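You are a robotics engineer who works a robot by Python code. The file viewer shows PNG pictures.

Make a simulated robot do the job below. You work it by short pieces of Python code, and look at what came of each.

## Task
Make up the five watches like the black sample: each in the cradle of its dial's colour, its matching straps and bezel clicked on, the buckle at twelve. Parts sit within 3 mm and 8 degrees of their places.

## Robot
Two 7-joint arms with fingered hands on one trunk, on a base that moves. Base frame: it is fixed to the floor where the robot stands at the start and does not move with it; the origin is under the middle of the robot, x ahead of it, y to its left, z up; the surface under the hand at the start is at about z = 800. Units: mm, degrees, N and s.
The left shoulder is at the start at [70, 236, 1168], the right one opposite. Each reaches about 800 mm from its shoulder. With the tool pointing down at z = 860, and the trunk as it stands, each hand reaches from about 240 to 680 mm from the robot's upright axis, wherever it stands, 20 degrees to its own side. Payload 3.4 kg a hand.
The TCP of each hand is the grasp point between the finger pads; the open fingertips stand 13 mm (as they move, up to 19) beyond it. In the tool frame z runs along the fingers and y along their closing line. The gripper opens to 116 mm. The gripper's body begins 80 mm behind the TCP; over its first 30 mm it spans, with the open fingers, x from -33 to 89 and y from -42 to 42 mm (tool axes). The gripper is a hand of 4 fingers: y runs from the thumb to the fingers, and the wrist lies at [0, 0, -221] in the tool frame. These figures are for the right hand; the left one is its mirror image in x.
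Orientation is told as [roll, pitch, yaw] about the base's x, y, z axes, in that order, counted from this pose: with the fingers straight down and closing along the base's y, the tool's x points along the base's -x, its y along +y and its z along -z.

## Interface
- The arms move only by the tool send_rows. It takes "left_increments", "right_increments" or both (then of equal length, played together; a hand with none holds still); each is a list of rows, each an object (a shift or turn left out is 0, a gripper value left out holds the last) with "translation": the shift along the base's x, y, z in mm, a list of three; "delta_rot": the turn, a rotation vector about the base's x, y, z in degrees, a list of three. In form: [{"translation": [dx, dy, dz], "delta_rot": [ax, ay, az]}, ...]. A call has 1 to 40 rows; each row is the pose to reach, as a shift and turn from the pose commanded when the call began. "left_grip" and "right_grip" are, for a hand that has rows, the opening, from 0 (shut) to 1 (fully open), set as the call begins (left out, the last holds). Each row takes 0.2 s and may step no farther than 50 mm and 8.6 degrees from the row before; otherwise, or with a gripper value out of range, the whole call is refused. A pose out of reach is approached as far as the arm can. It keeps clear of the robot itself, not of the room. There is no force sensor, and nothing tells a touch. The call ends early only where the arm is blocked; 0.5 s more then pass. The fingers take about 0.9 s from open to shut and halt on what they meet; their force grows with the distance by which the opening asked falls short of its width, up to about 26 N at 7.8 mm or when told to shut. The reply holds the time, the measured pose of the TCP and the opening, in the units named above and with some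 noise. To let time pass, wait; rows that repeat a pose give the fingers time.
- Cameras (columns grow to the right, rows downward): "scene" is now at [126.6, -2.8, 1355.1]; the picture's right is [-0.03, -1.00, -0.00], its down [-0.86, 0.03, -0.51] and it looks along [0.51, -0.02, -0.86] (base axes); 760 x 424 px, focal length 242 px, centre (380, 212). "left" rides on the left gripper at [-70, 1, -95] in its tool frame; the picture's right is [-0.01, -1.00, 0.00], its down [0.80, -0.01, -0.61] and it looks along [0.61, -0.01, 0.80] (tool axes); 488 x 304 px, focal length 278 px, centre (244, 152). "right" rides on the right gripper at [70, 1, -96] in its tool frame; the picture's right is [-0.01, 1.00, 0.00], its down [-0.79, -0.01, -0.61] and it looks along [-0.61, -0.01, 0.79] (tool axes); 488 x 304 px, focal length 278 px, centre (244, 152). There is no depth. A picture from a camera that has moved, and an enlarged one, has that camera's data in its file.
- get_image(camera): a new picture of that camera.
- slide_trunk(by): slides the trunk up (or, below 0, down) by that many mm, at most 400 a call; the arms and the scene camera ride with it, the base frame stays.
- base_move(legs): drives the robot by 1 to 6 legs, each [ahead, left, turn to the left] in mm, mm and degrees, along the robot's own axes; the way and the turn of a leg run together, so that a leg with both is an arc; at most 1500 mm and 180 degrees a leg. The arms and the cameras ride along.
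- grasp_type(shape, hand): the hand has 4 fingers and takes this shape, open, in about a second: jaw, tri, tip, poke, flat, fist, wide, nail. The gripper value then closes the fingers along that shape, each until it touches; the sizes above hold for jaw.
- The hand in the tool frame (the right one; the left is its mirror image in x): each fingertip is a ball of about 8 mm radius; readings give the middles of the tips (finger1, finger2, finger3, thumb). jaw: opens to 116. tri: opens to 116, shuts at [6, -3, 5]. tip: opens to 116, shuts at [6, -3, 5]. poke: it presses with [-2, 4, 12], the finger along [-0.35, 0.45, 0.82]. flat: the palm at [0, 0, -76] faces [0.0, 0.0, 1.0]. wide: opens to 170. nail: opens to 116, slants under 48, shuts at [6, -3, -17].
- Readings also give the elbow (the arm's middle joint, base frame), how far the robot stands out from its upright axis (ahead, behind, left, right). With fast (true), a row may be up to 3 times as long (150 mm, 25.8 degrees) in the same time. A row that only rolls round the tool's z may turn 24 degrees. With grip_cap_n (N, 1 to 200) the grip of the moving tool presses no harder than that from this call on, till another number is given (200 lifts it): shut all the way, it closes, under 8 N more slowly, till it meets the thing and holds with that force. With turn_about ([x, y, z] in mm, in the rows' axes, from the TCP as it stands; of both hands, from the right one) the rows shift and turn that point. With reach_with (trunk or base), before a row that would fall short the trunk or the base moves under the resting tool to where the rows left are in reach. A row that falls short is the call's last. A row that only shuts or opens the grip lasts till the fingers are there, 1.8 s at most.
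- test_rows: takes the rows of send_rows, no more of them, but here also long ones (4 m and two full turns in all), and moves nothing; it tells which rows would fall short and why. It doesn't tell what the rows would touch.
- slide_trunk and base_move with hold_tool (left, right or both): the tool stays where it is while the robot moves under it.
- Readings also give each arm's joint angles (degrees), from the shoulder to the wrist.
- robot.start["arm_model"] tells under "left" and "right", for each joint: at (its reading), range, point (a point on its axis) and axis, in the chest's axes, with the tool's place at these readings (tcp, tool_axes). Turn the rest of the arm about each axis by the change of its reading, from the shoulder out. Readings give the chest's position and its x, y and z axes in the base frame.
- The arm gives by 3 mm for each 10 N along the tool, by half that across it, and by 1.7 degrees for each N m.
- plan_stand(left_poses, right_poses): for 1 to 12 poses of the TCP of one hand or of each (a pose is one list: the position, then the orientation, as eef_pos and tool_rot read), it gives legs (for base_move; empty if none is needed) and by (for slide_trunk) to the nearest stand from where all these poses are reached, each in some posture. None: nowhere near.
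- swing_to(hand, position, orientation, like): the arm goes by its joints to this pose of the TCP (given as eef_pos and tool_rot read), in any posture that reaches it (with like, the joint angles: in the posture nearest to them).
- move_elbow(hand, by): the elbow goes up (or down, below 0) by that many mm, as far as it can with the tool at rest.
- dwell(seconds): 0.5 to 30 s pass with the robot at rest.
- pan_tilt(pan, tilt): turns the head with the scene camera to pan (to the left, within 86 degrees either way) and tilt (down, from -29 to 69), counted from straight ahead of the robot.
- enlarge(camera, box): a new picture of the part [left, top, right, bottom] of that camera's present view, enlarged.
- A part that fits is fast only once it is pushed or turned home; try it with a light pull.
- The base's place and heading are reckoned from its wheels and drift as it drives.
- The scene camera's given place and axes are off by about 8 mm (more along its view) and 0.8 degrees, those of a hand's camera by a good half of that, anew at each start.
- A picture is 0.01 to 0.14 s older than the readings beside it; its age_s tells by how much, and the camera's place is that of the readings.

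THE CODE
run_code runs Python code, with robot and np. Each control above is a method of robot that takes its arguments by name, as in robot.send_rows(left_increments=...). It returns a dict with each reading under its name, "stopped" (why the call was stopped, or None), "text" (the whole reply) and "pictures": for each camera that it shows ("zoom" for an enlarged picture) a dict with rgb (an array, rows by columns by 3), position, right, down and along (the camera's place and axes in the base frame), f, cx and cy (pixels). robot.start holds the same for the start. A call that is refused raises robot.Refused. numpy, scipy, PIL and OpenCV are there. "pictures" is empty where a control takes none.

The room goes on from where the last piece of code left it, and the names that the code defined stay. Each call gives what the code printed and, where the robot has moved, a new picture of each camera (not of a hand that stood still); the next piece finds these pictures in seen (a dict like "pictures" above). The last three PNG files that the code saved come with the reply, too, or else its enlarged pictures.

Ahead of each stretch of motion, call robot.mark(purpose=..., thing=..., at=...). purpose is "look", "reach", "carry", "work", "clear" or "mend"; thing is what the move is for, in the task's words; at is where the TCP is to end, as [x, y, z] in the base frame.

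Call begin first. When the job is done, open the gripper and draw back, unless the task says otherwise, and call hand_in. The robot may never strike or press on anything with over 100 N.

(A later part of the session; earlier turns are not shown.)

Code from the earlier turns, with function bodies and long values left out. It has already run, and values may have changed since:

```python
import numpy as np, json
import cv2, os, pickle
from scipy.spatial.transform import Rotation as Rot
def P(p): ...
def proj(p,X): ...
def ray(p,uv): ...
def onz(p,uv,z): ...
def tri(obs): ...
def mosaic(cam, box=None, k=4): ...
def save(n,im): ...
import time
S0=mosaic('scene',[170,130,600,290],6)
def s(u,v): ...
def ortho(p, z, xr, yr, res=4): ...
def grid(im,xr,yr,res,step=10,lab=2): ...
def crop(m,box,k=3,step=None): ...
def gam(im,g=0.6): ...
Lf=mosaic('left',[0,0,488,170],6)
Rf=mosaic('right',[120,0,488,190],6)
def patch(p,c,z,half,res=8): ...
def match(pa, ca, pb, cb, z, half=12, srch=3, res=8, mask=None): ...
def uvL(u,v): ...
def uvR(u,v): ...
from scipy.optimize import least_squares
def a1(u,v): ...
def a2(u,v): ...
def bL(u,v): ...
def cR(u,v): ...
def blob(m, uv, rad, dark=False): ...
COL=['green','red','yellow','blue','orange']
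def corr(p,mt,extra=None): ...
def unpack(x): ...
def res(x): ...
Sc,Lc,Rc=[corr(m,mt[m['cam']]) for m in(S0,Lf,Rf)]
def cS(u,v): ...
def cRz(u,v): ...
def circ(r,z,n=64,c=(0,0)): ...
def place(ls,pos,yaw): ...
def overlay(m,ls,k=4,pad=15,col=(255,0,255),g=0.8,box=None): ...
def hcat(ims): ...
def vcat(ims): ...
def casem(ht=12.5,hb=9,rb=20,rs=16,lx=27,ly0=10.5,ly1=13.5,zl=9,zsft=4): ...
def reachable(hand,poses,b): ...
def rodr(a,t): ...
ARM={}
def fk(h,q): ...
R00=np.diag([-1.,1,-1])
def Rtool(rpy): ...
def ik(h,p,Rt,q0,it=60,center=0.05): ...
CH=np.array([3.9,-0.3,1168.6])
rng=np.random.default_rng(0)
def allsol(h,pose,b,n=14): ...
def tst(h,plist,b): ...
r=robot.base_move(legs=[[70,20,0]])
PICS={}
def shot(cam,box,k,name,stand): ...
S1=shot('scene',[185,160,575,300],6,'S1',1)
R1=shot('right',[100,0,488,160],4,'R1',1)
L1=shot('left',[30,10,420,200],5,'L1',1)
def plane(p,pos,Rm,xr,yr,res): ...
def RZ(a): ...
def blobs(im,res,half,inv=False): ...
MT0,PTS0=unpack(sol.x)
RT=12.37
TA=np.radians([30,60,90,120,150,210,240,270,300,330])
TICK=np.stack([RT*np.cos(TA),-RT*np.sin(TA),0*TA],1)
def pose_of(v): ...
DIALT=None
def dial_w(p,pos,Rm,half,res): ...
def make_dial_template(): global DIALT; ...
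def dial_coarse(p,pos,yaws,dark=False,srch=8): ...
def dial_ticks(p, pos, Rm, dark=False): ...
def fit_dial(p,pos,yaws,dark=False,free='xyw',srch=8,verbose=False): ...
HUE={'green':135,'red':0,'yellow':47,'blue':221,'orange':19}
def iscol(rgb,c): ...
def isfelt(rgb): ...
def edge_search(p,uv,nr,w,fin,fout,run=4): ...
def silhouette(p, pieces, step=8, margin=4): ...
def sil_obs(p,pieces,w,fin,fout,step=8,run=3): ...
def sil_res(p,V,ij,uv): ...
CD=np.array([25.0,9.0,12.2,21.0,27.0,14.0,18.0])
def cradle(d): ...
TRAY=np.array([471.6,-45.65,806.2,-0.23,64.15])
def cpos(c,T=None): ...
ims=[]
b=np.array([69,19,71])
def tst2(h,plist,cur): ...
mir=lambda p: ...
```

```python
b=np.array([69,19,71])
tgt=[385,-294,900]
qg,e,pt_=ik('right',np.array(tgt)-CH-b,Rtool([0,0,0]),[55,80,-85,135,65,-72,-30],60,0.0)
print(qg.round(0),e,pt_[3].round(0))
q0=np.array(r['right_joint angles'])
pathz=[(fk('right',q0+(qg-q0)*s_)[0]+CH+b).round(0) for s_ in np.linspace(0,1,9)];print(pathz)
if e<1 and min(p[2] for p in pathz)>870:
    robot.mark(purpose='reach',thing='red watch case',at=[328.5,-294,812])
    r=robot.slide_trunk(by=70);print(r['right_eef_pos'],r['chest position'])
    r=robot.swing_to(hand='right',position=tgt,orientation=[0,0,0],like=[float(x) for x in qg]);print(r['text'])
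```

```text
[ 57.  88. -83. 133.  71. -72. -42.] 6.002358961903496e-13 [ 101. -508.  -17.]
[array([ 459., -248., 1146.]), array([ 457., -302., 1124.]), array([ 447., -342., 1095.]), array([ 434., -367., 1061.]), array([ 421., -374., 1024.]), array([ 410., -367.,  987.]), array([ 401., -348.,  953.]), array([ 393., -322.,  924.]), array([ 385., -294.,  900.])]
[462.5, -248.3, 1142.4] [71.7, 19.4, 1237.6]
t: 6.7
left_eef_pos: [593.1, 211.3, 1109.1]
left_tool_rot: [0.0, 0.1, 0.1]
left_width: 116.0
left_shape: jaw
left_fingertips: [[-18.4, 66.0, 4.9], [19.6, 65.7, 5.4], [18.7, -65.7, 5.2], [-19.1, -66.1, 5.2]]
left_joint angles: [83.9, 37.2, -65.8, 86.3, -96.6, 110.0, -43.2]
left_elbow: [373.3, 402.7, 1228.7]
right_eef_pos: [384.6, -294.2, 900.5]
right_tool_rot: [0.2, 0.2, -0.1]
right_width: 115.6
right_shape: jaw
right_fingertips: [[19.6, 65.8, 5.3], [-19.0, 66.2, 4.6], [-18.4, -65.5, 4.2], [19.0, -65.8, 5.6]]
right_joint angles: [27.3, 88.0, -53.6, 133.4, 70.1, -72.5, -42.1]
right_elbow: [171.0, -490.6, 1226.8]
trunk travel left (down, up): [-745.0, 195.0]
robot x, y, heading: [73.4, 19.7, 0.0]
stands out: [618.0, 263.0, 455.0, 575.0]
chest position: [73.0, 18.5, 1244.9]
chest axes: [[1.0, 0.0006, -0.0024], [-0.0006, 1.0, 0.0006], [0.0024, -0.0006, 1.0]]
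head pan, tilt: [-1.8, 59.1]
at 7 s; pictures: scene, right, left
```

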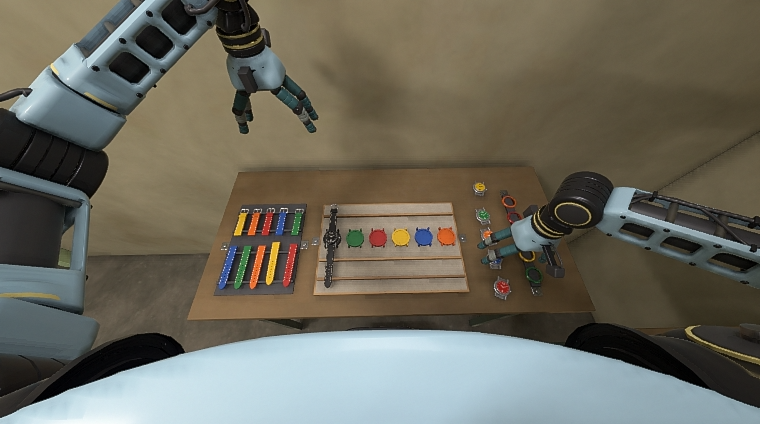

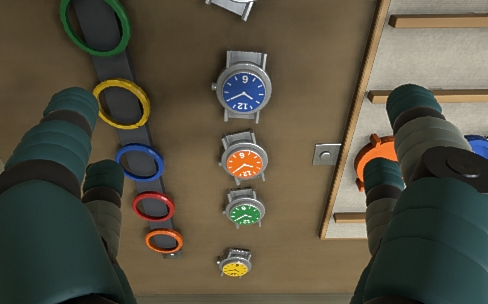

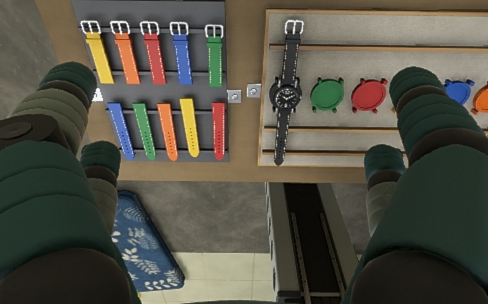

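```python
def orth(R): U,_,Vt=np.linalg.svd(R);return U@Vt
NOM={'right':(np.array([70.,1,-96]),orth(np.array([[-0.0087,1,0],[-0.7948,-0.0076,-0.607],[-0.607,-0.0044,0.7948]]).T)),
     'left':(np.array([-70.,1,-95]),orth(np.array([[-0.0099,-1,0],[0.7939,-0.0073,-0.6079],[0.6079,-0.0069,0.7939]]).T))}
CMD={'right':np.array([385,-294,900,0,0,0.]),'left':np.array([592.3,211.2,1109.3,0,0,0.1])}
LAST=r
def tcp_prior(h,rd,cmd=None):
    v=np.r_[rd[h+'_eef_pos'],rd[h+'_tool_rot']]
    return v if cmd is None else 0.5*(v+cmd)
def withcam(p,C,R): q=dict(p);q.update(position=C,right=R[:,0],down=R[:,1],along=R[:,2]);return q
def camof(p,mount,noise=np.zeros(6),drift=np.zeros(3)):
    dR=Rot.from_rotvec(np.radians(mount[3:])).as_matrix();nR=Rot.from_rotvec(np.radians(noise[3:])).as_matrix()
    if p['cam']=='scene':
        C,R,_,_,_=P(p);R=orth(R);C=C+R@mount[:3]+noise[:3];R=nR@R@dR
    else:
        c0,R0_=NOM[p['cam']];Rt=nR@Rtool(p['tcp'][3:]);C=p['tcp'][:3]+noise[:3]+Rt@(c0+R0_@mount[:3]);R=Rt@R0_@dR
    Rz=RZ(drift[2]);return withcam(p,Rz@C+[drift[0],drift[1],0],Rz@R)
for m in(S0,Lf,Rf): PICS[m['id']]=m
Lf['tcp']=tcp_prior('left',robot.start);Rf['tcp']=tcp_prior('right',robot.start)
L1['tcp']=np.array([591.4,210.8,1039.2,0,0,0.1]);R1['tcp']=np.array([462.1,-246.9,1073.3,0.2,0,0.1])
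def hshot(h,box,k,name,stand):
    m=shot(h,box,k,name,stand);m['tcp']=tcp_prior(h,LAST,CMD[h]);return m
R2=hshot('right',[50,0,420,290],3,'R2',1)
L2=hshot('left',[70,10,488,175],5,'L2',1)
S2=shot('scene',[205,170,560,305],6,'S2',1)
MOUNT={k:v.copy() for k,v in MT0.items()}
DRIFT={0:np.zeros(3),1:np.zeros(3)};CUR=1
DIAL={'red':[328,-293.9,810.3,-23.4],'blue':[404.5,-294.4,810.3,-5.2],'orange':[470.7,-294.6,810.3,11.8],'green':[537,-294.8,810.3,7.8],'yellow':[639.2,-308.2,810.3,-15],'black':[472,146.8,825.2,0]}
DIAL={k:np.array(v,float) for k,v in DIAL.items()}
CD[1]=8.2
def cur(m): return camof(m,MOUNT[m['cam']],m.get('noise',np.zeros(6)),DRIFT[m['stand']])
def inview(p,X,mg=0):
    C,R,_,_,_=P(p)
    if (np.asarray(X)-C)@R[:,2]<10: return False
    uv=proj(p,X);H_,W_=p['rgb'].shape[:2];return mg<uv[0]<W_-mg and mg<uv[1]<H_-mg
def observe(m,dials=None,cradles=COL,wmm=2.5):
    p=cur(m);m['dobs']={};m['cobs']={}
    for c in (DIAL if dials is None else dials):
        d=DIAL[c]
        if not inview(p,d[:3],5): continue
        v,ob,sc_,e=fit_dial(p,d[:3],[d[3]-2,d[3],d[3]+2],c.startswith('yellow'),'xyzw',6)
        if len(ob)>=5 and e<1.0 and sc_>0.45: m['dobs'][c]=(np.array([o[0] for o in ob]),np.array([o[1] for o in ob]))
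    for c in cradles:
        if not inview(p,cpos(c),-60): continue
        pxmm=p['f']/np.linalg.norm(cpos(c)-p['position'])
        ij,uv=sil_obs(p,place(cradle(CD),cpos(c),TRAY[3]),max(3,wmm*pxmm),lambda x:iscol(x,c),isfelt,step=max(6,2*pxmm))
        if len(uv)>=8: m['cobs'][c]=(ij,uv)
    return {k:len(v[0]) for k,v in m['dobs'].items()},{k:len(v[0]) for k,v in m['cobs'].items()}
ONTABLE=['red','blue','orange','green','yellow']
def ba(names,verbose=True):
    global TRAY,CD,RT,TICK
    ms=[PICS[n] for n in names];stands=sorted({m['stand'] for m in ms}-{CUR});dn=sorted({c for m in ms for c in m['dobs']})
    x0=np.concatenate([MOUNT['scene'],MOUNT['left'],MOUNT['right'],TRAY,CD,[RT,DIAL['blue'][2]]]+[DRIFT[s_] for s_ in stands]+[DIAL[c] for c in dn]+[m.get('noise',np.zeros(6)) for m in ms])
    o1=32;o2=o1+3*len(stands);o3=o2+4*len(dn);T0=TICK/RT
    def dial(x,c):
        d=x[o2+4*dn.index(c):][:4].copy()
        if c in ONTABLE: d[2]=x[31]
        return d
    def rp(x,k):
        m=ms[k];mo=x[6*['scene','left','right'].index(m['cam']):][:6];nz=x[o3+6*k:][:6]
        dr=DRIFT[CUR] if m['stand']==CUR else x[o1+3*stands.index(m['stand']):][:3]
        p=camof(m,mo,nz,dr);out=[nz/np.array([.6,.6,.6,.1,.1,.1])]
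        for c,(ii,uv) in m['dobs'].items():
            d=dial(x,c);out.append(((proj(p,(T0[ii]*x[30])@RZ(d[3]).T+d[:3])-uv)/0.4).ravel())
        if m['cobs']:
            V=np.vstack(cradle(x[23:30]))@RZ(x[21]).T
            for c,(ij,uv) in m['cobs'].items(): out.append(sil_res(p,V+cpos(c,x[18:23]),ij,uv)/0.9)
        return np.concatenate(out)
    def pri(x): return np.concatenate([x[0:6]/[4,4,7,.5,.5,.5],x[6:12]/[2.5,2.5,4,.4,.4,.4],x[12:18]/[2.5,2.5,4,.4,.4,.4],(x[23:30]-[25,8.2,12.2,21,27,14,18])/0.5,x[o1:o2]/np.tile([5,5,0.5],len(stands)),(x[o2:o3]-x0[o2:o3])/20])
    x=x0.copy()
    for it in range(6):
        Hs=np.zeros((len(x),len(x)));gv=np.zeros(len(x));tot=[]
        for k in range(len(ms)+1):
            f=(lambda z:rp(z,k)) if k<len(ms) else pri
            idx=list(range(o3))+(list(range(o3+6*k,o3+6*k+6)) if k<len(ms) else [])
            r0=f(x);J=np.zeros((len(r0),len(idx)))
            for a,i in enumerate(idx):
                z=x.copy();z[i]+=1e-3;J[:,a]=(f(z)-r0)/1e-3
            w=1/(1+(r0/(8 if it<2 else 2))**2) if k<len(ms) else np.ones(len(r0))
            if k<len(ms): w[:6]=1
            Hs[np.ix_(idx,idx)]+=J.T@(J*w[:,None]);gv[idx]+=J.T@(w*r0);tot.append(np.median(abs(r0)))
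        x-=np.linalg.solve(Hs+1e-6*np.eye(len(x)),gv)
    sd=np.sqrt(np.diag(np.linalg.inv(Hs+1e-6*np.eye(len(x)))))
    for i,k in enumerate(['scene','left','right']): MOUNT[k]=x[6*i:6*i+6].copy()
    TRAY=x[18:23].copy();CD=x[23:30].copy();RT=x[30];TICK=T0*RT
    for i,s_ in enumerate(stands): DRIFT[s_]=x[o1+3*i:][:3].copy()
    for c in dn: DIAL[c]=dial(x,c)
    for k,m in enumerate(ms): m['noise']=x[o3+6*k:][:6].copy()
    if verbose:
        for i,k in enumerate(['scene','left','right']): print(k,MOUNT[k].round(2),'+-',sd[6*i:6*i+6].round(2))
        print('tray',TRAY.round(2),sd[18:23].round(2),'CD',CD.round(2),'RT',round(RT,3),'drift',{k:v.round(2) for k,v in DRIFT.items()})
        print({k:v.round(1) for k,v in DIAL.items()})
        for m,t in zip(ms,tot): print(m['id'],m['noise'].round(2),round(t,2))
NAMES=['S0','Lf','Rf','S1','R1','L1','S2','R2','L2']
t0=time.time()
for n in NAMES: print(n,observe(PICS[n],wmm=3))
ba(NAMES,False)
for n in NAMES: observe(PICS[n],wmm=1)
ba(NAMES);print(time.time()-t0)
save('a.png',R2['rgb'])
```

```text
S0 ({'red': 10, 'blue': 10, 'orange': 10, 'green': 10, 'yellow': 10, 'black': 10}, {'green': 32, 'red': 55, 'yellow': 53, 'blue': 54, 'orange': 56})
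Lf ({'black': 10}, {'green': 24, 'red': 68, 'yellow': 73, 'blue': 42})
Rf ({'blue': 10, 'orange': 10, 'green': 10, 'yellow': 10}, {'red': 64, 'yellow': 49, 'blue': 53, 'orange': 52})
S1 ({'red': 10, 'blue': 10, 'orange': 10, 'green': 10, 'yellow': 10, 'black': 10}, {'green': 37, 'red': 62, 'yellow': 61, 'blue': 58, 'orange': 62})
R1 ({'orange': 10, 'green': 10, 'yellow': 10}, {'red': 23, 'yellow': 39, 'blue': 30, 'orange': 47})
L1 ({'black': 10}, {'green': 25, 'red': 58})
S2 ({'red': 10, 'orange': 5, 'green': 10, 'yellow': 10, 'black': 10}, {'green': 33, 'red': 54, 'yellow': 55, 'blue': 57, 'orange': 59})
R2 ({'blue': 10, 'orange': 10, 'green': 10, 'yellow': 10}, {'orange': 34})
L2 ({'black': 10}, {'green': 26, 'red': 73, 'blue': 24, 'orange': 35})
scene [ 0.03 -0.08 -4.33 -0.62 -0.44 -0.32] +- [1.89 1.91 2.43 0.07 0.12 0.17]
left [ 0.8   0.77 -0.97 -0.19 -0.23 -0.13] +- [1.86 2.05 2.17 0.09 0.13 0.16]
right [ 0.78 -0.29  3.54 -0.55 -0.    0.15] +- [1.77 1.91 2.23 0.07 0.13 0.16]
tray [470.95 -44.88 808.07  -0.13  63.92] [1.83 1.62 2.28 0.19 0.19] CD [24.87  8.15 12.39 21.51 26.92 13.89 17.97] RT 12.283 drift {0: array([-0.73, -0.04,  0.  ]), 1: array([0., 0., 0.])}
{'red': array([ 328.6, -292.1,  813.4,  -23.3]), 'blue': array([ 404.5, -292.5,  813.4,   -5.1]), 'orange': array([ 470.4, -292.6,  813.4,   11.9]), 'green': array([ 536.3, -292.7,  813.4,    7.9]), 'yellow': array([ 638.2, -305.9,  813.4,  -14.9]), 'black': array([471.4, 146.9, 827.2,  -0.1])}
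S0 [-0.19  0.14  0.09  0.   -0.01  0.03] 0.13
Lf [ 0.05 -0.18 -0.41  0.05 -0.07 -0.01] 0.22
Rf [ 0.13  0.04 -0.04  0.01 -0.1  -0.  ] 0.18
S1 [ 0.38 -0.06 -0.06  0.01  0.02  0.  ] 0.15
R1 [-0.18 -0.34 -0.2  -0.07  0.02  0.  ] 0.17
L1 [ 0.06  0.46  0.38 -0.02  0.04  0.01] 0.22
S2 [-0.2  -0.08  0.   -0.    0.01 -0.01] 0.14
R2 [ 0.09  0.34  0.17  0.06  0.04 -0.01] 0.18
L2 [-0.13 -0.32  0.08 -0.01  0.04 -0.01] 0.19
54.77268862724304
at 7 s; pictures: a.png
```

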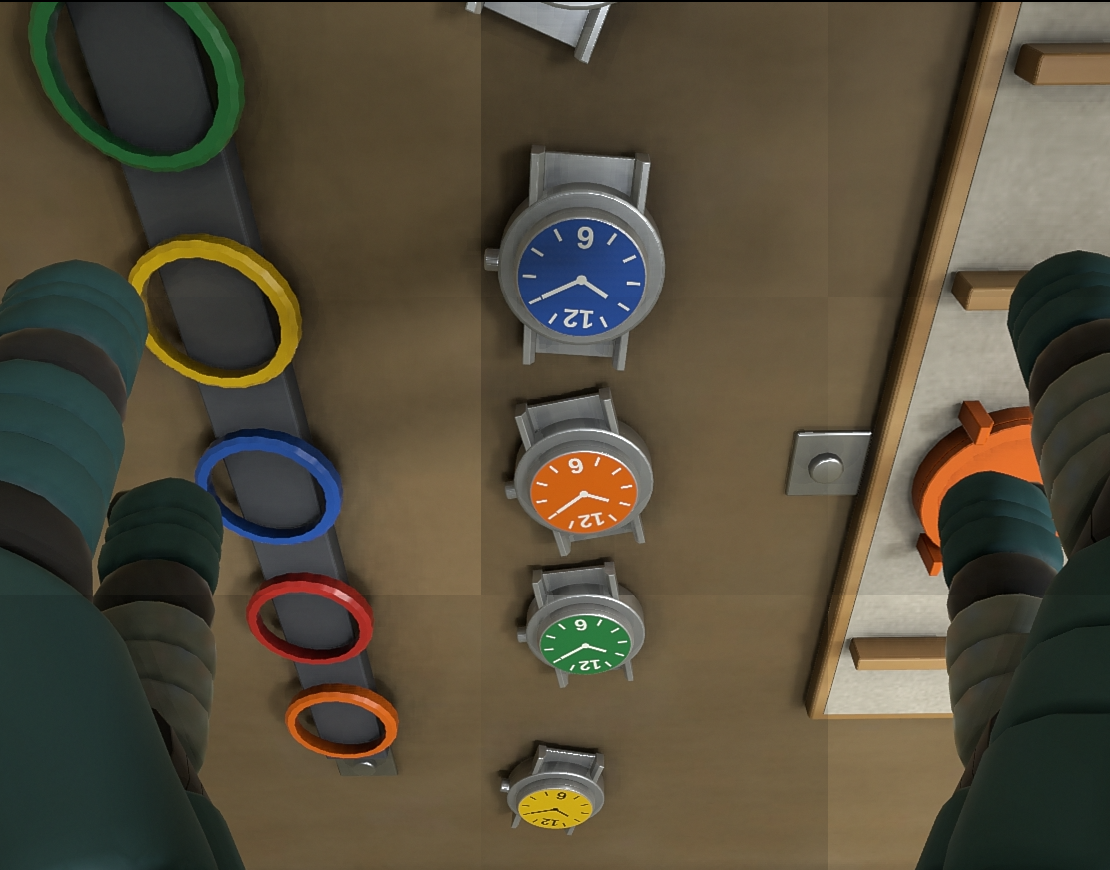

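```python
def toolcam(p,mount=None):
    mount=MOUNT[p['cam']] if mount is None else mount
    c0,R0_=NOM[p['cam']];return withcam(p,c0+R0_@mount[:3],R0_@Rot.from_rotvec(np.radians(mount[3:])).as_matrix())
def ballsil(p,c,r=8,n=60):
    C=p['position'];d=np.asarray(c,float)-C;L=np.linalg.norm(d);d/=L
    a=np.cross(d,[0.3,0.5,0.8]);a/=np.linalg.norm(a);b_=np.cross(d,a);t=np.linspace(0,2*np.pi,n)
    return c-d*r*r/L+r*np.sqrt(1-r*r/L/L)*(np.cos(t)[:,None]*a+np.sin(t)[:,None]*b_)
Rfull=hshot('right',[0,60,488,304],3,'Rfull',1);Lfull=hshot('left',[0,40,488,284],3,'Lfull',1)
ims=[]
for m in(Rfull,Lfull):
    p=toolcam(m);ims.append(overlay(p,[ballsil(p,np.array([sx*19,sy*66,5.])) for sx in(1,-1) for sy in(1,-1)],1.3,box=[0,0,1464,560],g=0.6))
save('a.png',vcat(ims))
```

```text
at 7 s; pictures: a.png
```

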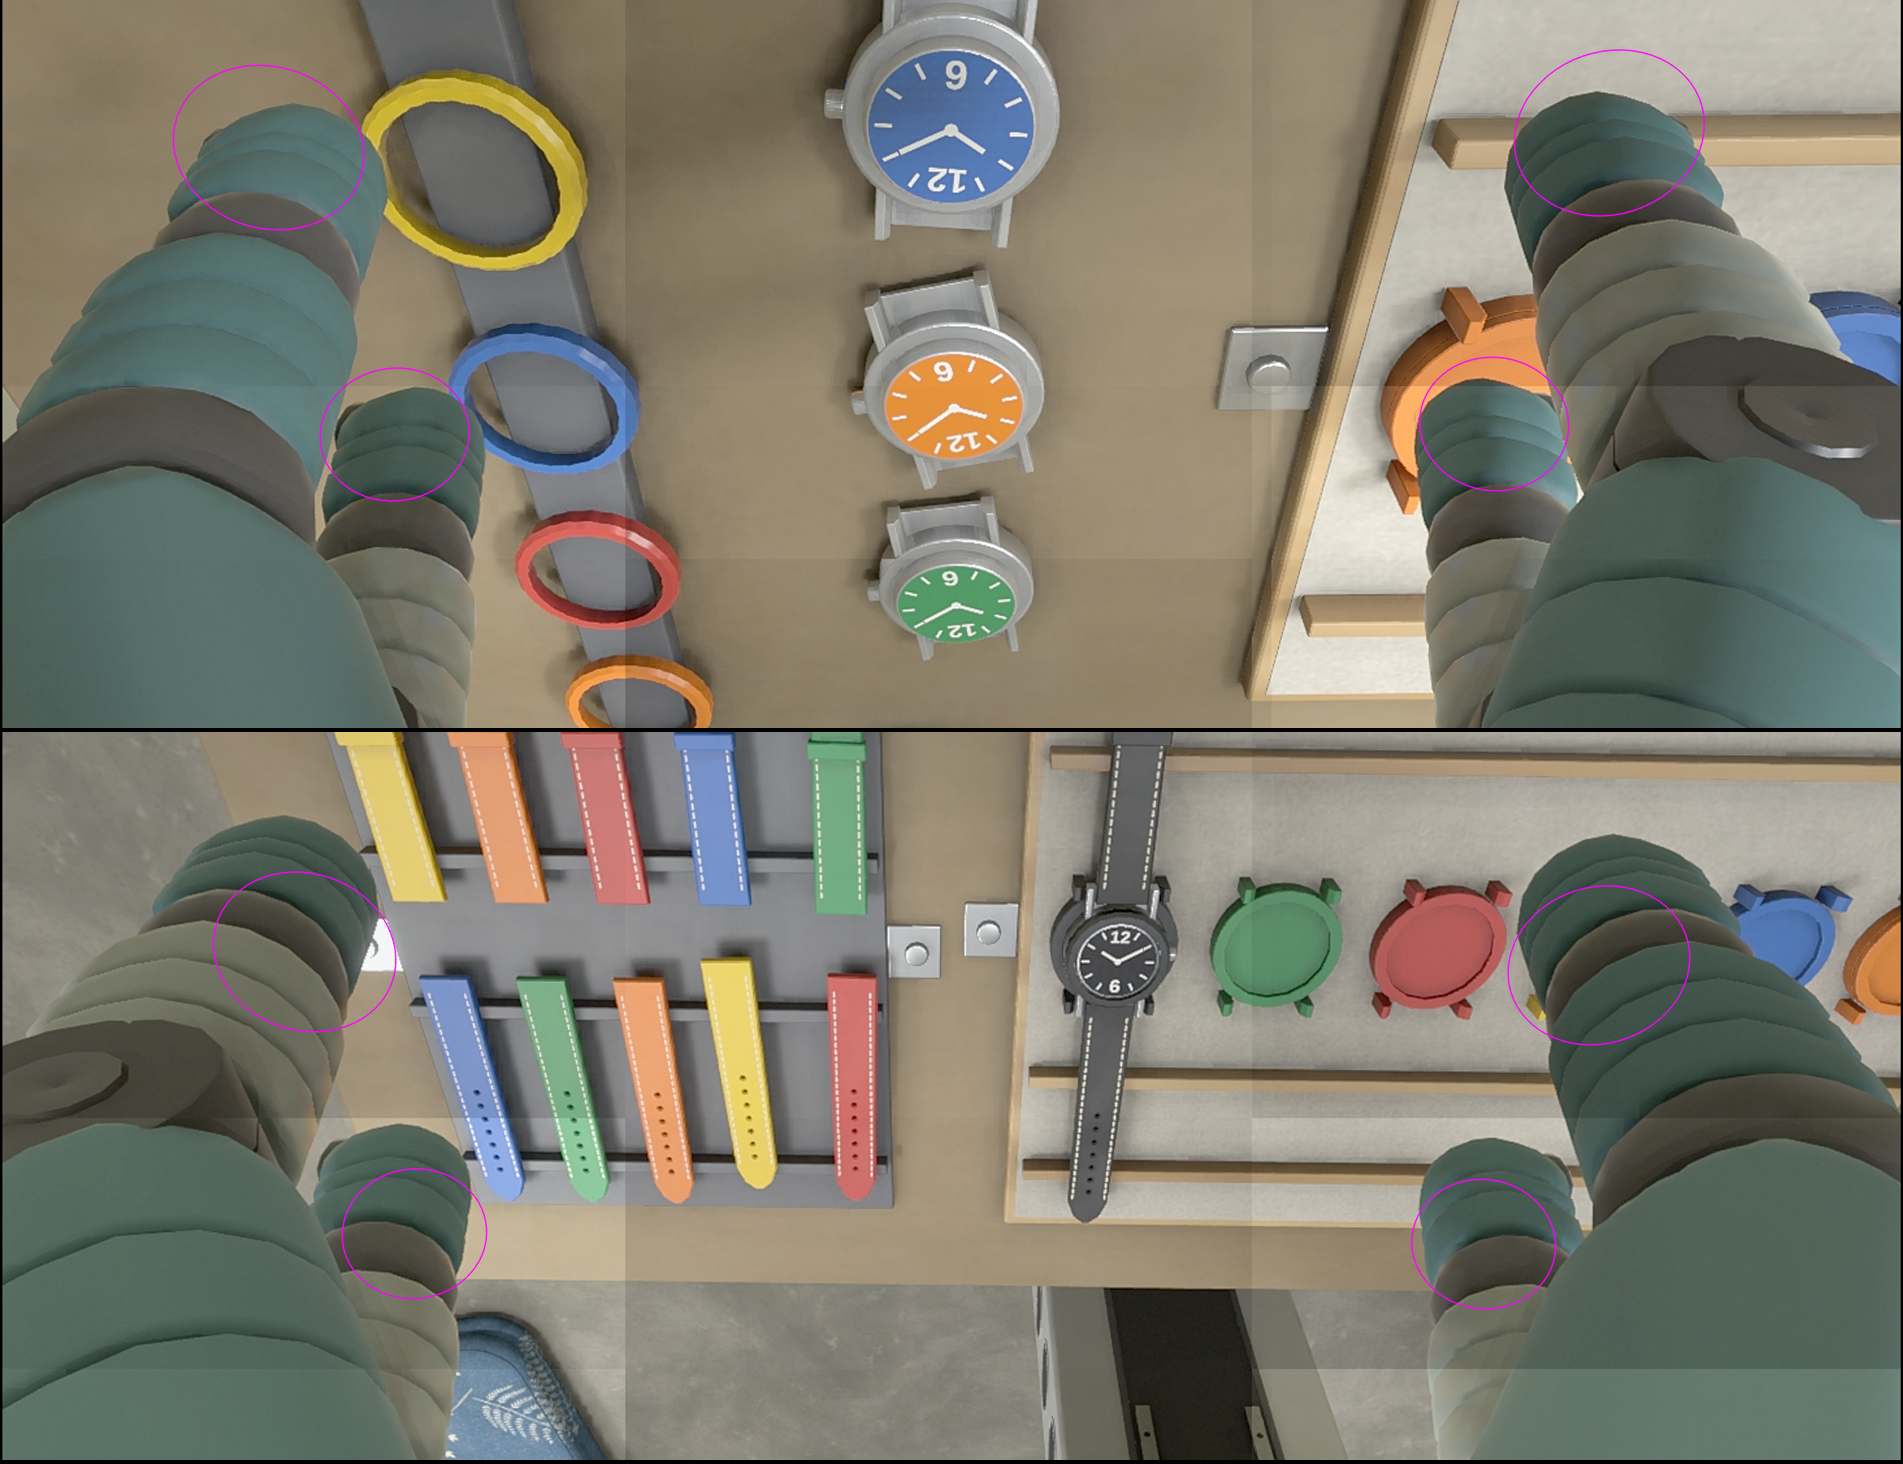

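```python
def isfinger(rgb):
    h=cv2.cvtColor((rgb/255.).astype(np.float32),cv2.COLOR_RGB2HSV);return (h[...,0]>125)&(h[...,0]<205)&(h[...,1]>0.17)
def tip_obs(m,mount,half=66,w=14,zt=5,span=62):
    p=toolcam(m,mount);out=[]
    for sx in(1,-1):
        for sy in(1,-1):
            c=np.array([sx*19,sy*half,zt*1.]);uv=proj(p,ballsil(p,c,8,90));cen=proj(p,c);d=proj(p,c+[0,-0.3*sy,1])-cen;d/=np.linalg.norm(d)
            nr=uv-cen;nr/=np.linalg.norm(nr,axis=1,keepdims=True);k=nr@d>np.cos(np.radians(span))
            t=edge_search(p,uv[k],nr[k],w,isfinger,lambda x:~isfinger(x),3);ok=~np.isnan(t)
            for q in (uv[k]+t[:,None]*nr[k])[ok]: out.append((c,q))
    return out
def tip_res(m,mount,ob,r=8):
    p=toolcam(m,mount);c=np.array([o[0] for o in ob]);C,d=ray(p,np.array([o[1] for o in ob]))
    return np.linalg.norm(np.cross(c-C,d),axis=1)-r
FM={};ims=[];TOB={}
for m in(Rfull,Lfull):
    mo=MOUNT[m['cam']].copy();mo[1]+= -3.5 if m is Rfull else 4.5
    for it,w in enumerate((30,14,8)):
        ob=tip_obs(m,mo,w=w)
        so=least_squares(lambda z:tip_res(m,np.r_[z,mo[3:]],ob),mo[:3],loss='soft_l1',f_scale=0.2);mo[:3]=so.x
    FM[m['cam']]=mo;TOB[m['cam']]=ob
    d=NOM[m['cam']][1]@(mo[:3]-MOUNT[m['cam']][:3]);print(m['cam'],len(ob),mo.round(2),np.std(so.fun).round(2),'world shift',(R00@d).round(2))
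    so=least_squares(lambda z:tip_res(m,np.r_[z[:3],mo[3:]],ob,z[3]),np.r_[mo[:3],8],loss='soft_l1',f_scale=0.2)
    print('  free r',so.x.round(2),np.std(so.fun).round(2),(R00@NOM[m['cam']][1]@(so.x[:3]-MOUNT[m['cam']][:3])).round(2))
    p=toolcam(m,mo);im=overlay(p,[ballsil(p,np.array([sx*19,sy*66,5.])) for sx in(1,-1) for sy in(1,-1)],1.3,box=[0,0,1464,460],g=0.6)
    for c,q in ob: cv2.circle(im,tuple(np.round(q*1.3).astype(int)),2,(255,255,0),-1)
    ims.append(im)
save('a.png',vcat(ims))
```

```text
right 118 [ 0.01 -3.17  0.38 -0.55 -0.    0.15] 0.22 world shift [-4.22 -0.74  0.76]
  free r [-0.01 -2.94 -0.29  7.7 ] 0.21 [-4.44 -0.75  1.43]
left 118 [ 1.22  5.7   1.96 -0.19 -0.23 -0.13] 0.27 world shift [-5.69 -0.47  0.67]
  free r [1.22 5.99 1.24 7.66] 0.26 [-5.48 -0.47  1.42]
at 7 s; pictures: a.png
```

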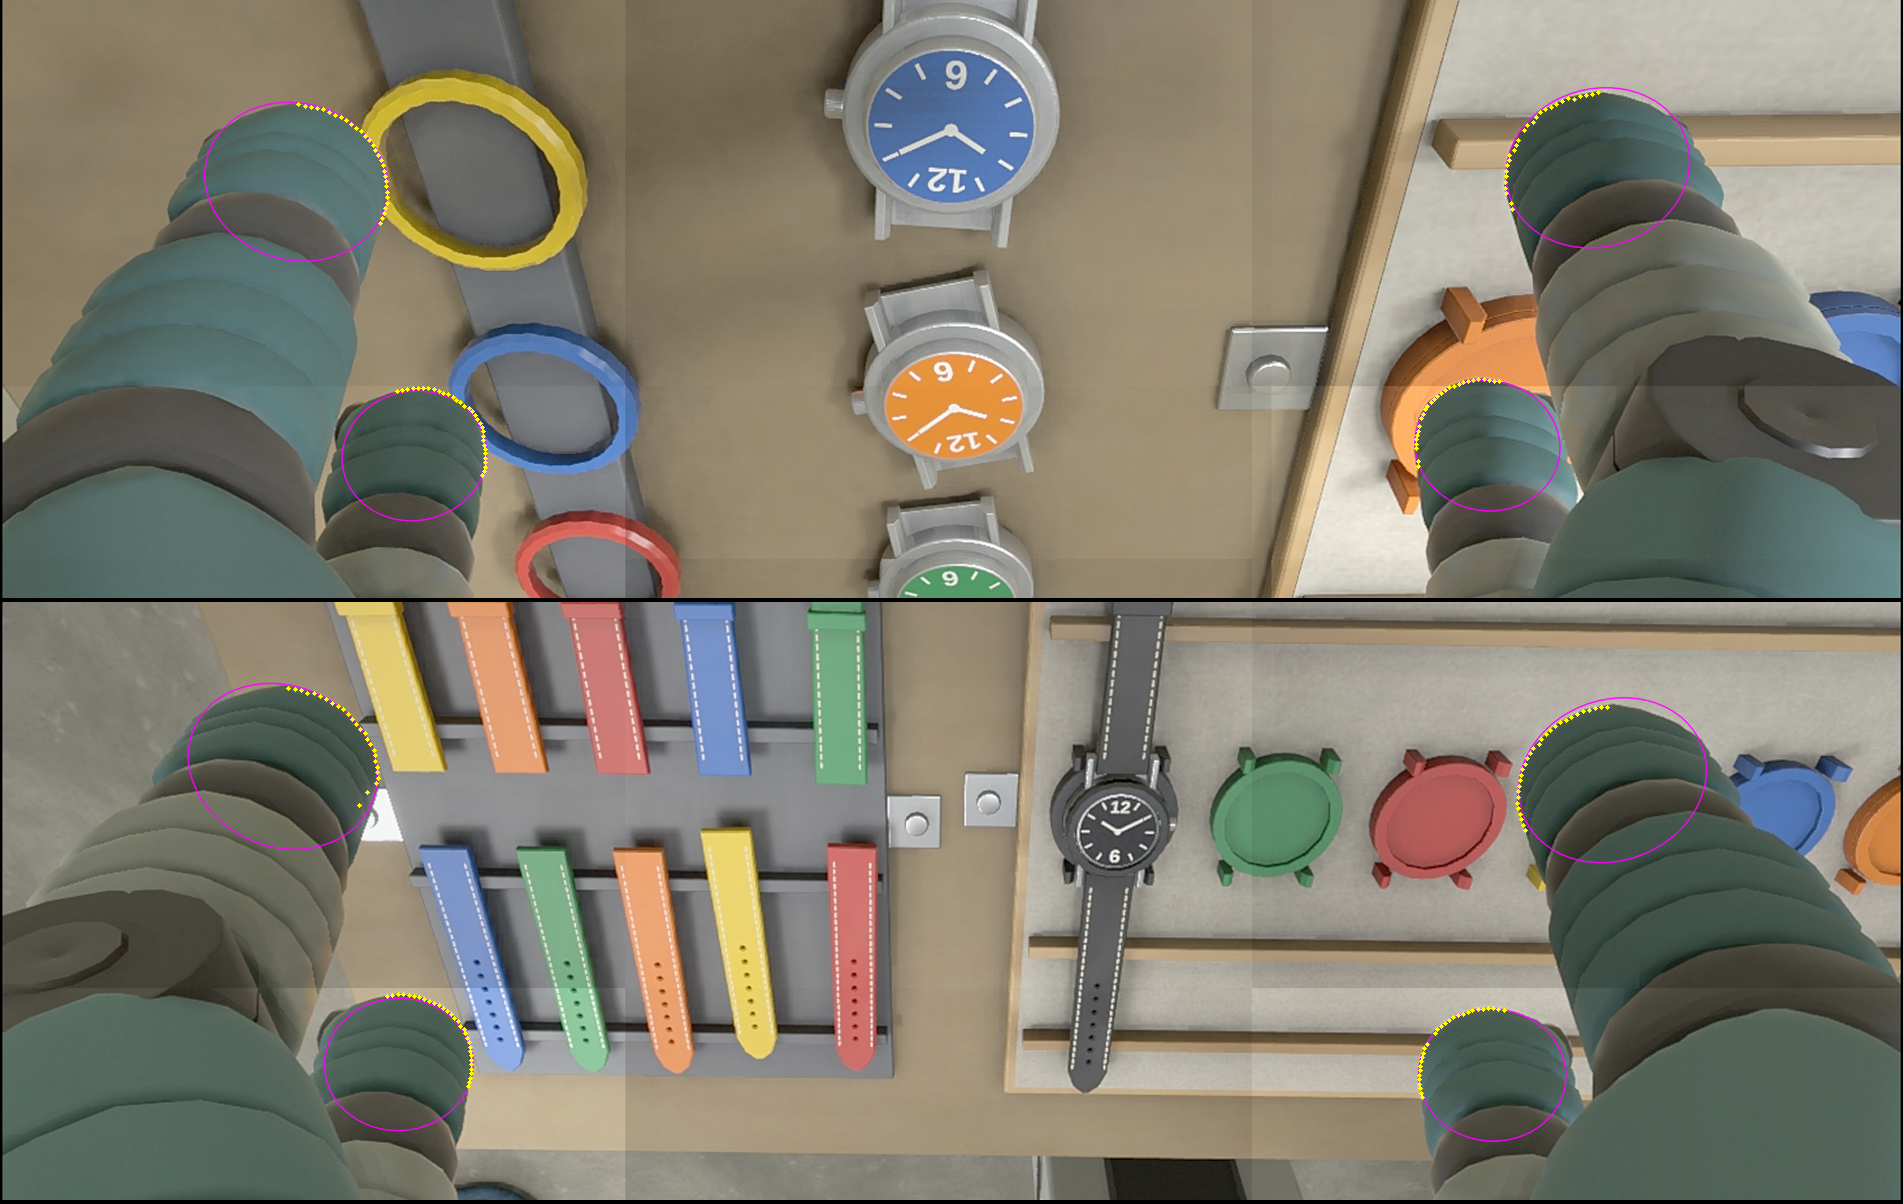

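```python
shift=np.array([-4.95,-0.6,0.85])
for h in('left','right'): MOUNT[h][:3]+=NOM[h][1].T@(R00@shift)
MOUNT['scene'][:3]+=P(S2)[1].T@shift
TRAY[:3]+=shift
for c in DIAL: DIAL[c][:3]+=shift
print(TRAY.round(2),{k:v.round(1) for k,v in DIAL.items()})
GRIP={'left':1.0,'right':1.0}
def smooth_path(W,rnd):
    # polyline with rounded corners, densely sampled (position only)
    W=[np.array(w,float) for w in W];out=[W[0]]
    for i in range(1,len(W)-1):
        a,b_,c=W[i-1],W[i],W[i+1];la=np.linalg.norm((a-b_)[:3]);lc=np.linalg.norm((c-b_)[:3])
        ra=min(rnd,la*(0.5 if i>1 else 0.7));rc=min(rnd,lc*(0.5 if i<len(W)-2 else 0.7))
        p0=b_+(a-b_)*ra/max(la,1e-6);p2=b_+(c-b_)*rc/max(lc,1e-6)
        for t in np.linspace(0,1,12): out.append((1-t)**2*p0+2*t*(1-t)*b_+t*t*p2)
    out.append(W[-1]);return np.array(out)
def plan(h,wps,speed=160,rnd=25,n=None):
    W=[CMD[h]]+[np.array(list(w)+list(CMD[h][len(w):]),float) for w in wps]
    D=smooth_path(W,rnd);dd=np.diff(D,axis=0)
    seg=np.sqrt((dd[:,:3]**2).sum(1)+((5*dd[:,3:])**2).sum(1));s_=np.r_[0,np.cumsum(seg)]
    if n is None: n=int(max(2,np.ceil(s_[-1]/(speed*0.2)*1.25+1)))
    t=np.arange(1,n+1)/n;u=0.5*t+0.5*(3*t*t-2*t**3) if n<4 else 0.25*t+0.75*(3*t*t-2*t**3)
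    return np.stack([np.interp(u*s_[-1],s_,D[:,k]) for k in range(6)],1) if s_[-1]>1e-9 else np.tile(D[-1],(n,1))
def rows_of(h,Q):
    R0_=Rot.from_euler('xyz',CMD[h][3:],degrees=True)
    return [{'translation':[float(x) for x in q[:3]-CMD[h][:3]],'delta_rot':[float(x) for x in np.degrees((Rot.from_euler('xyz',q[3:],degrees=True)*R0_.inv()).as_rotvec())]} for q in Q]
LOG=[]
def send(Qs,grips={},cap=None,quiet=False):
    global LAST
    kw={}
    for h,Q in Qs.items():
        kw[h+'_increments']=rows_of(h,Q)
        if grips.get(h) is not None: kw[h+'_grip']=float(np.clip(grips[h]/116,0,1))
    if cap is not None: kw['grip_cap_n']=cap
    r_=robot.send_rows(**kw);LAST=r_
    for h,Q in Qs.items():
        CMD[h]=np.array(Q[-1],float);e=np.r_[r_[h+'_eef_pos'],r_[h+'_tool_rot']]-CMD[h];LOG.append((h,CMD[h].copy(),e,r_[h+'_width']))
        if not quiet: print(h,'t',r_['t'],'cmd',CMD[h].round(1),'err',e.round(1),'w',r_[h+'_width'],'tips',r_[h+'_fingertips'])
    if r_['stopped']: print('STOPPED',r_['text'])
    return r_
def go(h,wps,grip=None,speed=160,rnd=25,n=None,cap=None,quiet=False):
    return send({h:plan(h,wps,speed,rnd,n)},{h:grip},cap,quiet)
def check(h,wps,speed=160,rnd=25): return robot.test_rows(**{h+'_increments':rows_of(h,plan(h,wps,speed,rnd))})['text']
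d=DIAL['red'];wp=[[d[0],d[1],852,0,0,d[3]]]
tx=check('right',wp+[[d[0],d[1],816,0,0,d[3]]]);print(tx)
if tx.startswith('every row'):
    robot.mark(purpose='reach',thing='red watch case',at=[float(d[0]),float(d[1]),816])
    r=go('right',wp,grip=44,speed=140);print(r['right_joint angles'],r['chest position'])
    R3=hshot('right',[130,0,400,300],3,'R3',1);save('a.png',R3['rgb'])
```

```text
[466.   -45.48 808.92  -0.13  63.92] {'red': array([ 323.6, -292.7,  814.3,  -23.3]), 'blue': array([ 399.5, -293.1,  814.3,   -5.1]), 'orange': array([ 465.4, -293.2,  814.3,   11.9]), 'green': array([ 531.3, -293.3,  814.3,    7.9]), 'yellow': array([ 633.2, -306.5,  814.3,  -14.9]), 'black': array([466.5, 146.3, 828.1,  -0.1])}
every row is in reach
right fingertips at the last pose, as now bent (base frame): [[332.0, -225.0, 811.0], [367.0, -240.0, 811.0], [315.0, -361.0, 811.0], [280.0, -346.0, 811.0]]
right t 8.7 cmd [ 323.6 -292.7  852.     0.     0.   -23.3] err [ 0.4  0.3  2.9 -0.2  0.1 -0. ] w 42.9 tips [[19.2, 29.3, 5.4], [-19.3, 30.0, 4.7], [-18.9, -30.2, 4.8], [19.3, -30.1, 5.1]]
[18.5, 93.0, -61.8, 138.9, 56.3, -61.0, -10.8] [72.8, 18.5, 1244.9]
at 9 s; pictures: scene, right, a.png
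```

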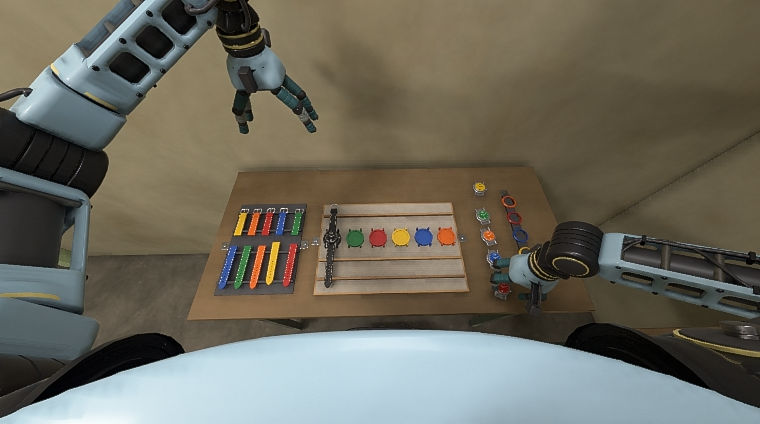

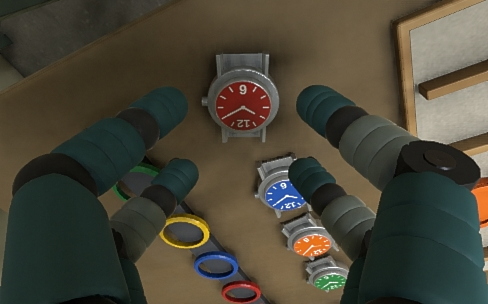

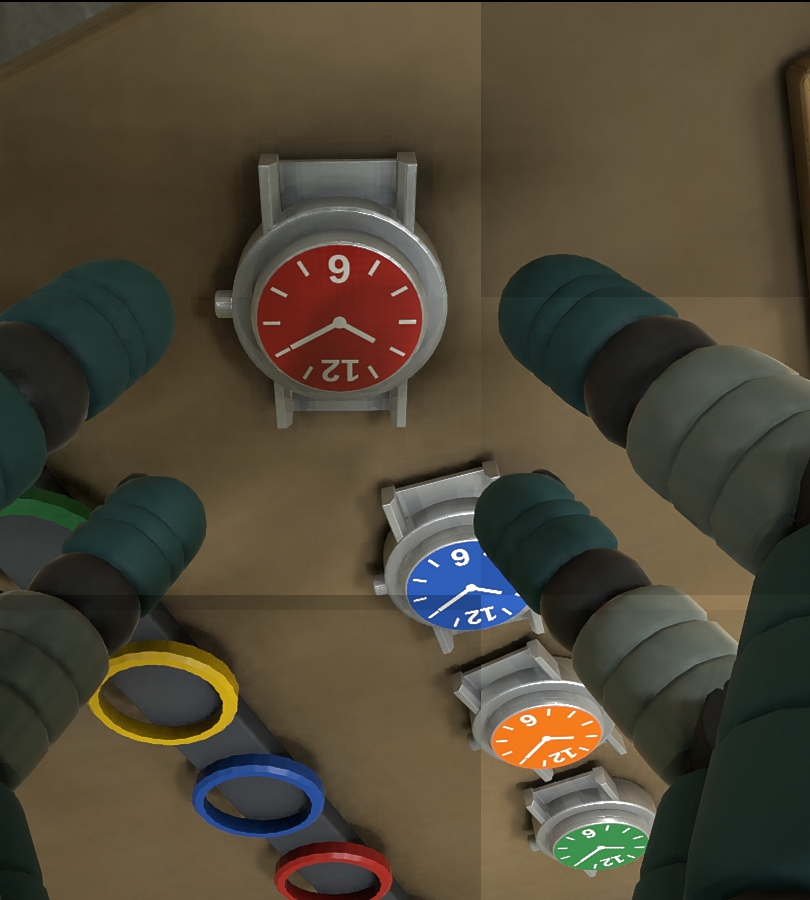

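```python
def locate(m,sig=(3,3,3,.15,.15,.3),verbose=True):
    mo=MOUNT[m['cam']];V=np.vstack(cradle(CD))@RZ(TRAY[3]).T
    def f(nz):
        p=camof(m,mo,nz,DRIFT[m['stand']]);out=[nz/np.array(sig)]
        for c,(ii,uv) in m['dobs'].items(): d=DIAL[c];out.append(((proj(p,TICK[ii]@RZ(d[3]).T+d[:3])-uv)/0.5).ravel())
        for c,(ij,uv) in m['cobs'].items(): out.append(sil_res(p,V+cpos(c),ij,uv)/1.0)
        return np.concatenate(out)
    so=least_squares(f,m.get('noise',np.zeros(6)),loss='cauchy',f_scale=2);m['noise']=so.x
    if m['cam']!='scene':
        v=m['tcp']+so.x
        if verbose: print(m['id'],'true tcp',v.round(2),'minus cmd',(v-CMD[m['cam']]).round(2),'med res',np.median(abs(so.fun)).round(2))
        return v
    elif verbose: print(m['id'],so.x.round(2),np.median(abs(so.fun)).round(2))
print(observe(R3,cradles=[]));locate(R3)
g=robot.get_image(camera='right')['pictures']['right'];print(g['position'],g['age_s'],cur(R3)['position'])
ob=tip_obs(R3,MOUNT['right'],half=30,w=10,span=70)
for fr in(0,1):
    so=least_squares(lambda z:tip_res(R3,np.r_[z[:3],MOUNT['right'][3:]],ob,8+fr*z[3]),np.r_[MOUNT['right'][:3],0],loss='soft_l1',f_scale=0.2)
    print(len(ob),so.x.round(2),np.std(so.fun).round(2),(R00@NOM['right'][1]@(so.x[:3]-MOUNT['right'][:3])).round(2))
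p=toolcam(R3);im=overlay(p,[ballsil(p,np.array([sx*19,sy*30,5.])) for sx in(1,-1) for sy in(1,-1)],1.6,box=[0,100,810,650],g=0.6)
def casem(ht=13.2,hb=9.4,rb=20,rs=16,lx=27,ly0=10.4,ly1=13.1,zl=8.4,zsft=4.2,zb=2.4):
    ls=[circ(rb,hb),circ(rs,hb),circ(15.1,ht)]
    for sx in(1,-1):
        for sy in(1,-1): ls.append([[sx*16,sy*ly1,zl],[sx*lx,sy*ly1,zl],[sx*lx,sy*ly1,zb],[sx*lx,sy*ly0,zb],[sx*lx,sy*ly0,zl-1]])
        ls.append([[sx*(lx-1),ly0,zsft],[sx*(lx-1),-ly0,zsft]])
    return [np.array(l,float)-[0,0,ht] for l in ls]
save('a.png',im)
R3z=hshot('right',[195,45,290,150],6,'R3z',1);R3z['noise']=R3['noise']
d=DIAL['red'];save('b.png',hcat([overlay(cur(R3z),place(casem(),d[:3],d[3]),1.6,box=[0,0,570,630]),overlay(cur(R3z),[[d[:3],d[:3]]],1.6,box=[0,0,570,630])]))
```

```text
({'red': 10, 'blue': 6, 'orange': 10, 'green': 10}, {})
R3 true tcp [ 322.72 -292.44  854.65   -0.16    0.    -23.3 ] minus cmd [-0.91  0.26  2.65 -0.16  0.   -0.02] med res 0.16
[ 259.  -265.4  951.1] 0.097 [ 256.17549182 -262.26738871  948.4876613 ]
136 [ 0.11 -2.9  -2.28  0.  ] 0.17 [-0.66 -0.02  2.19]
136 [ 0.11 -2.81 -2.51 -0.07] 0.17 [-0.73 -0.02  2.43]
at 9 s; pictures: a.png, b.png
```

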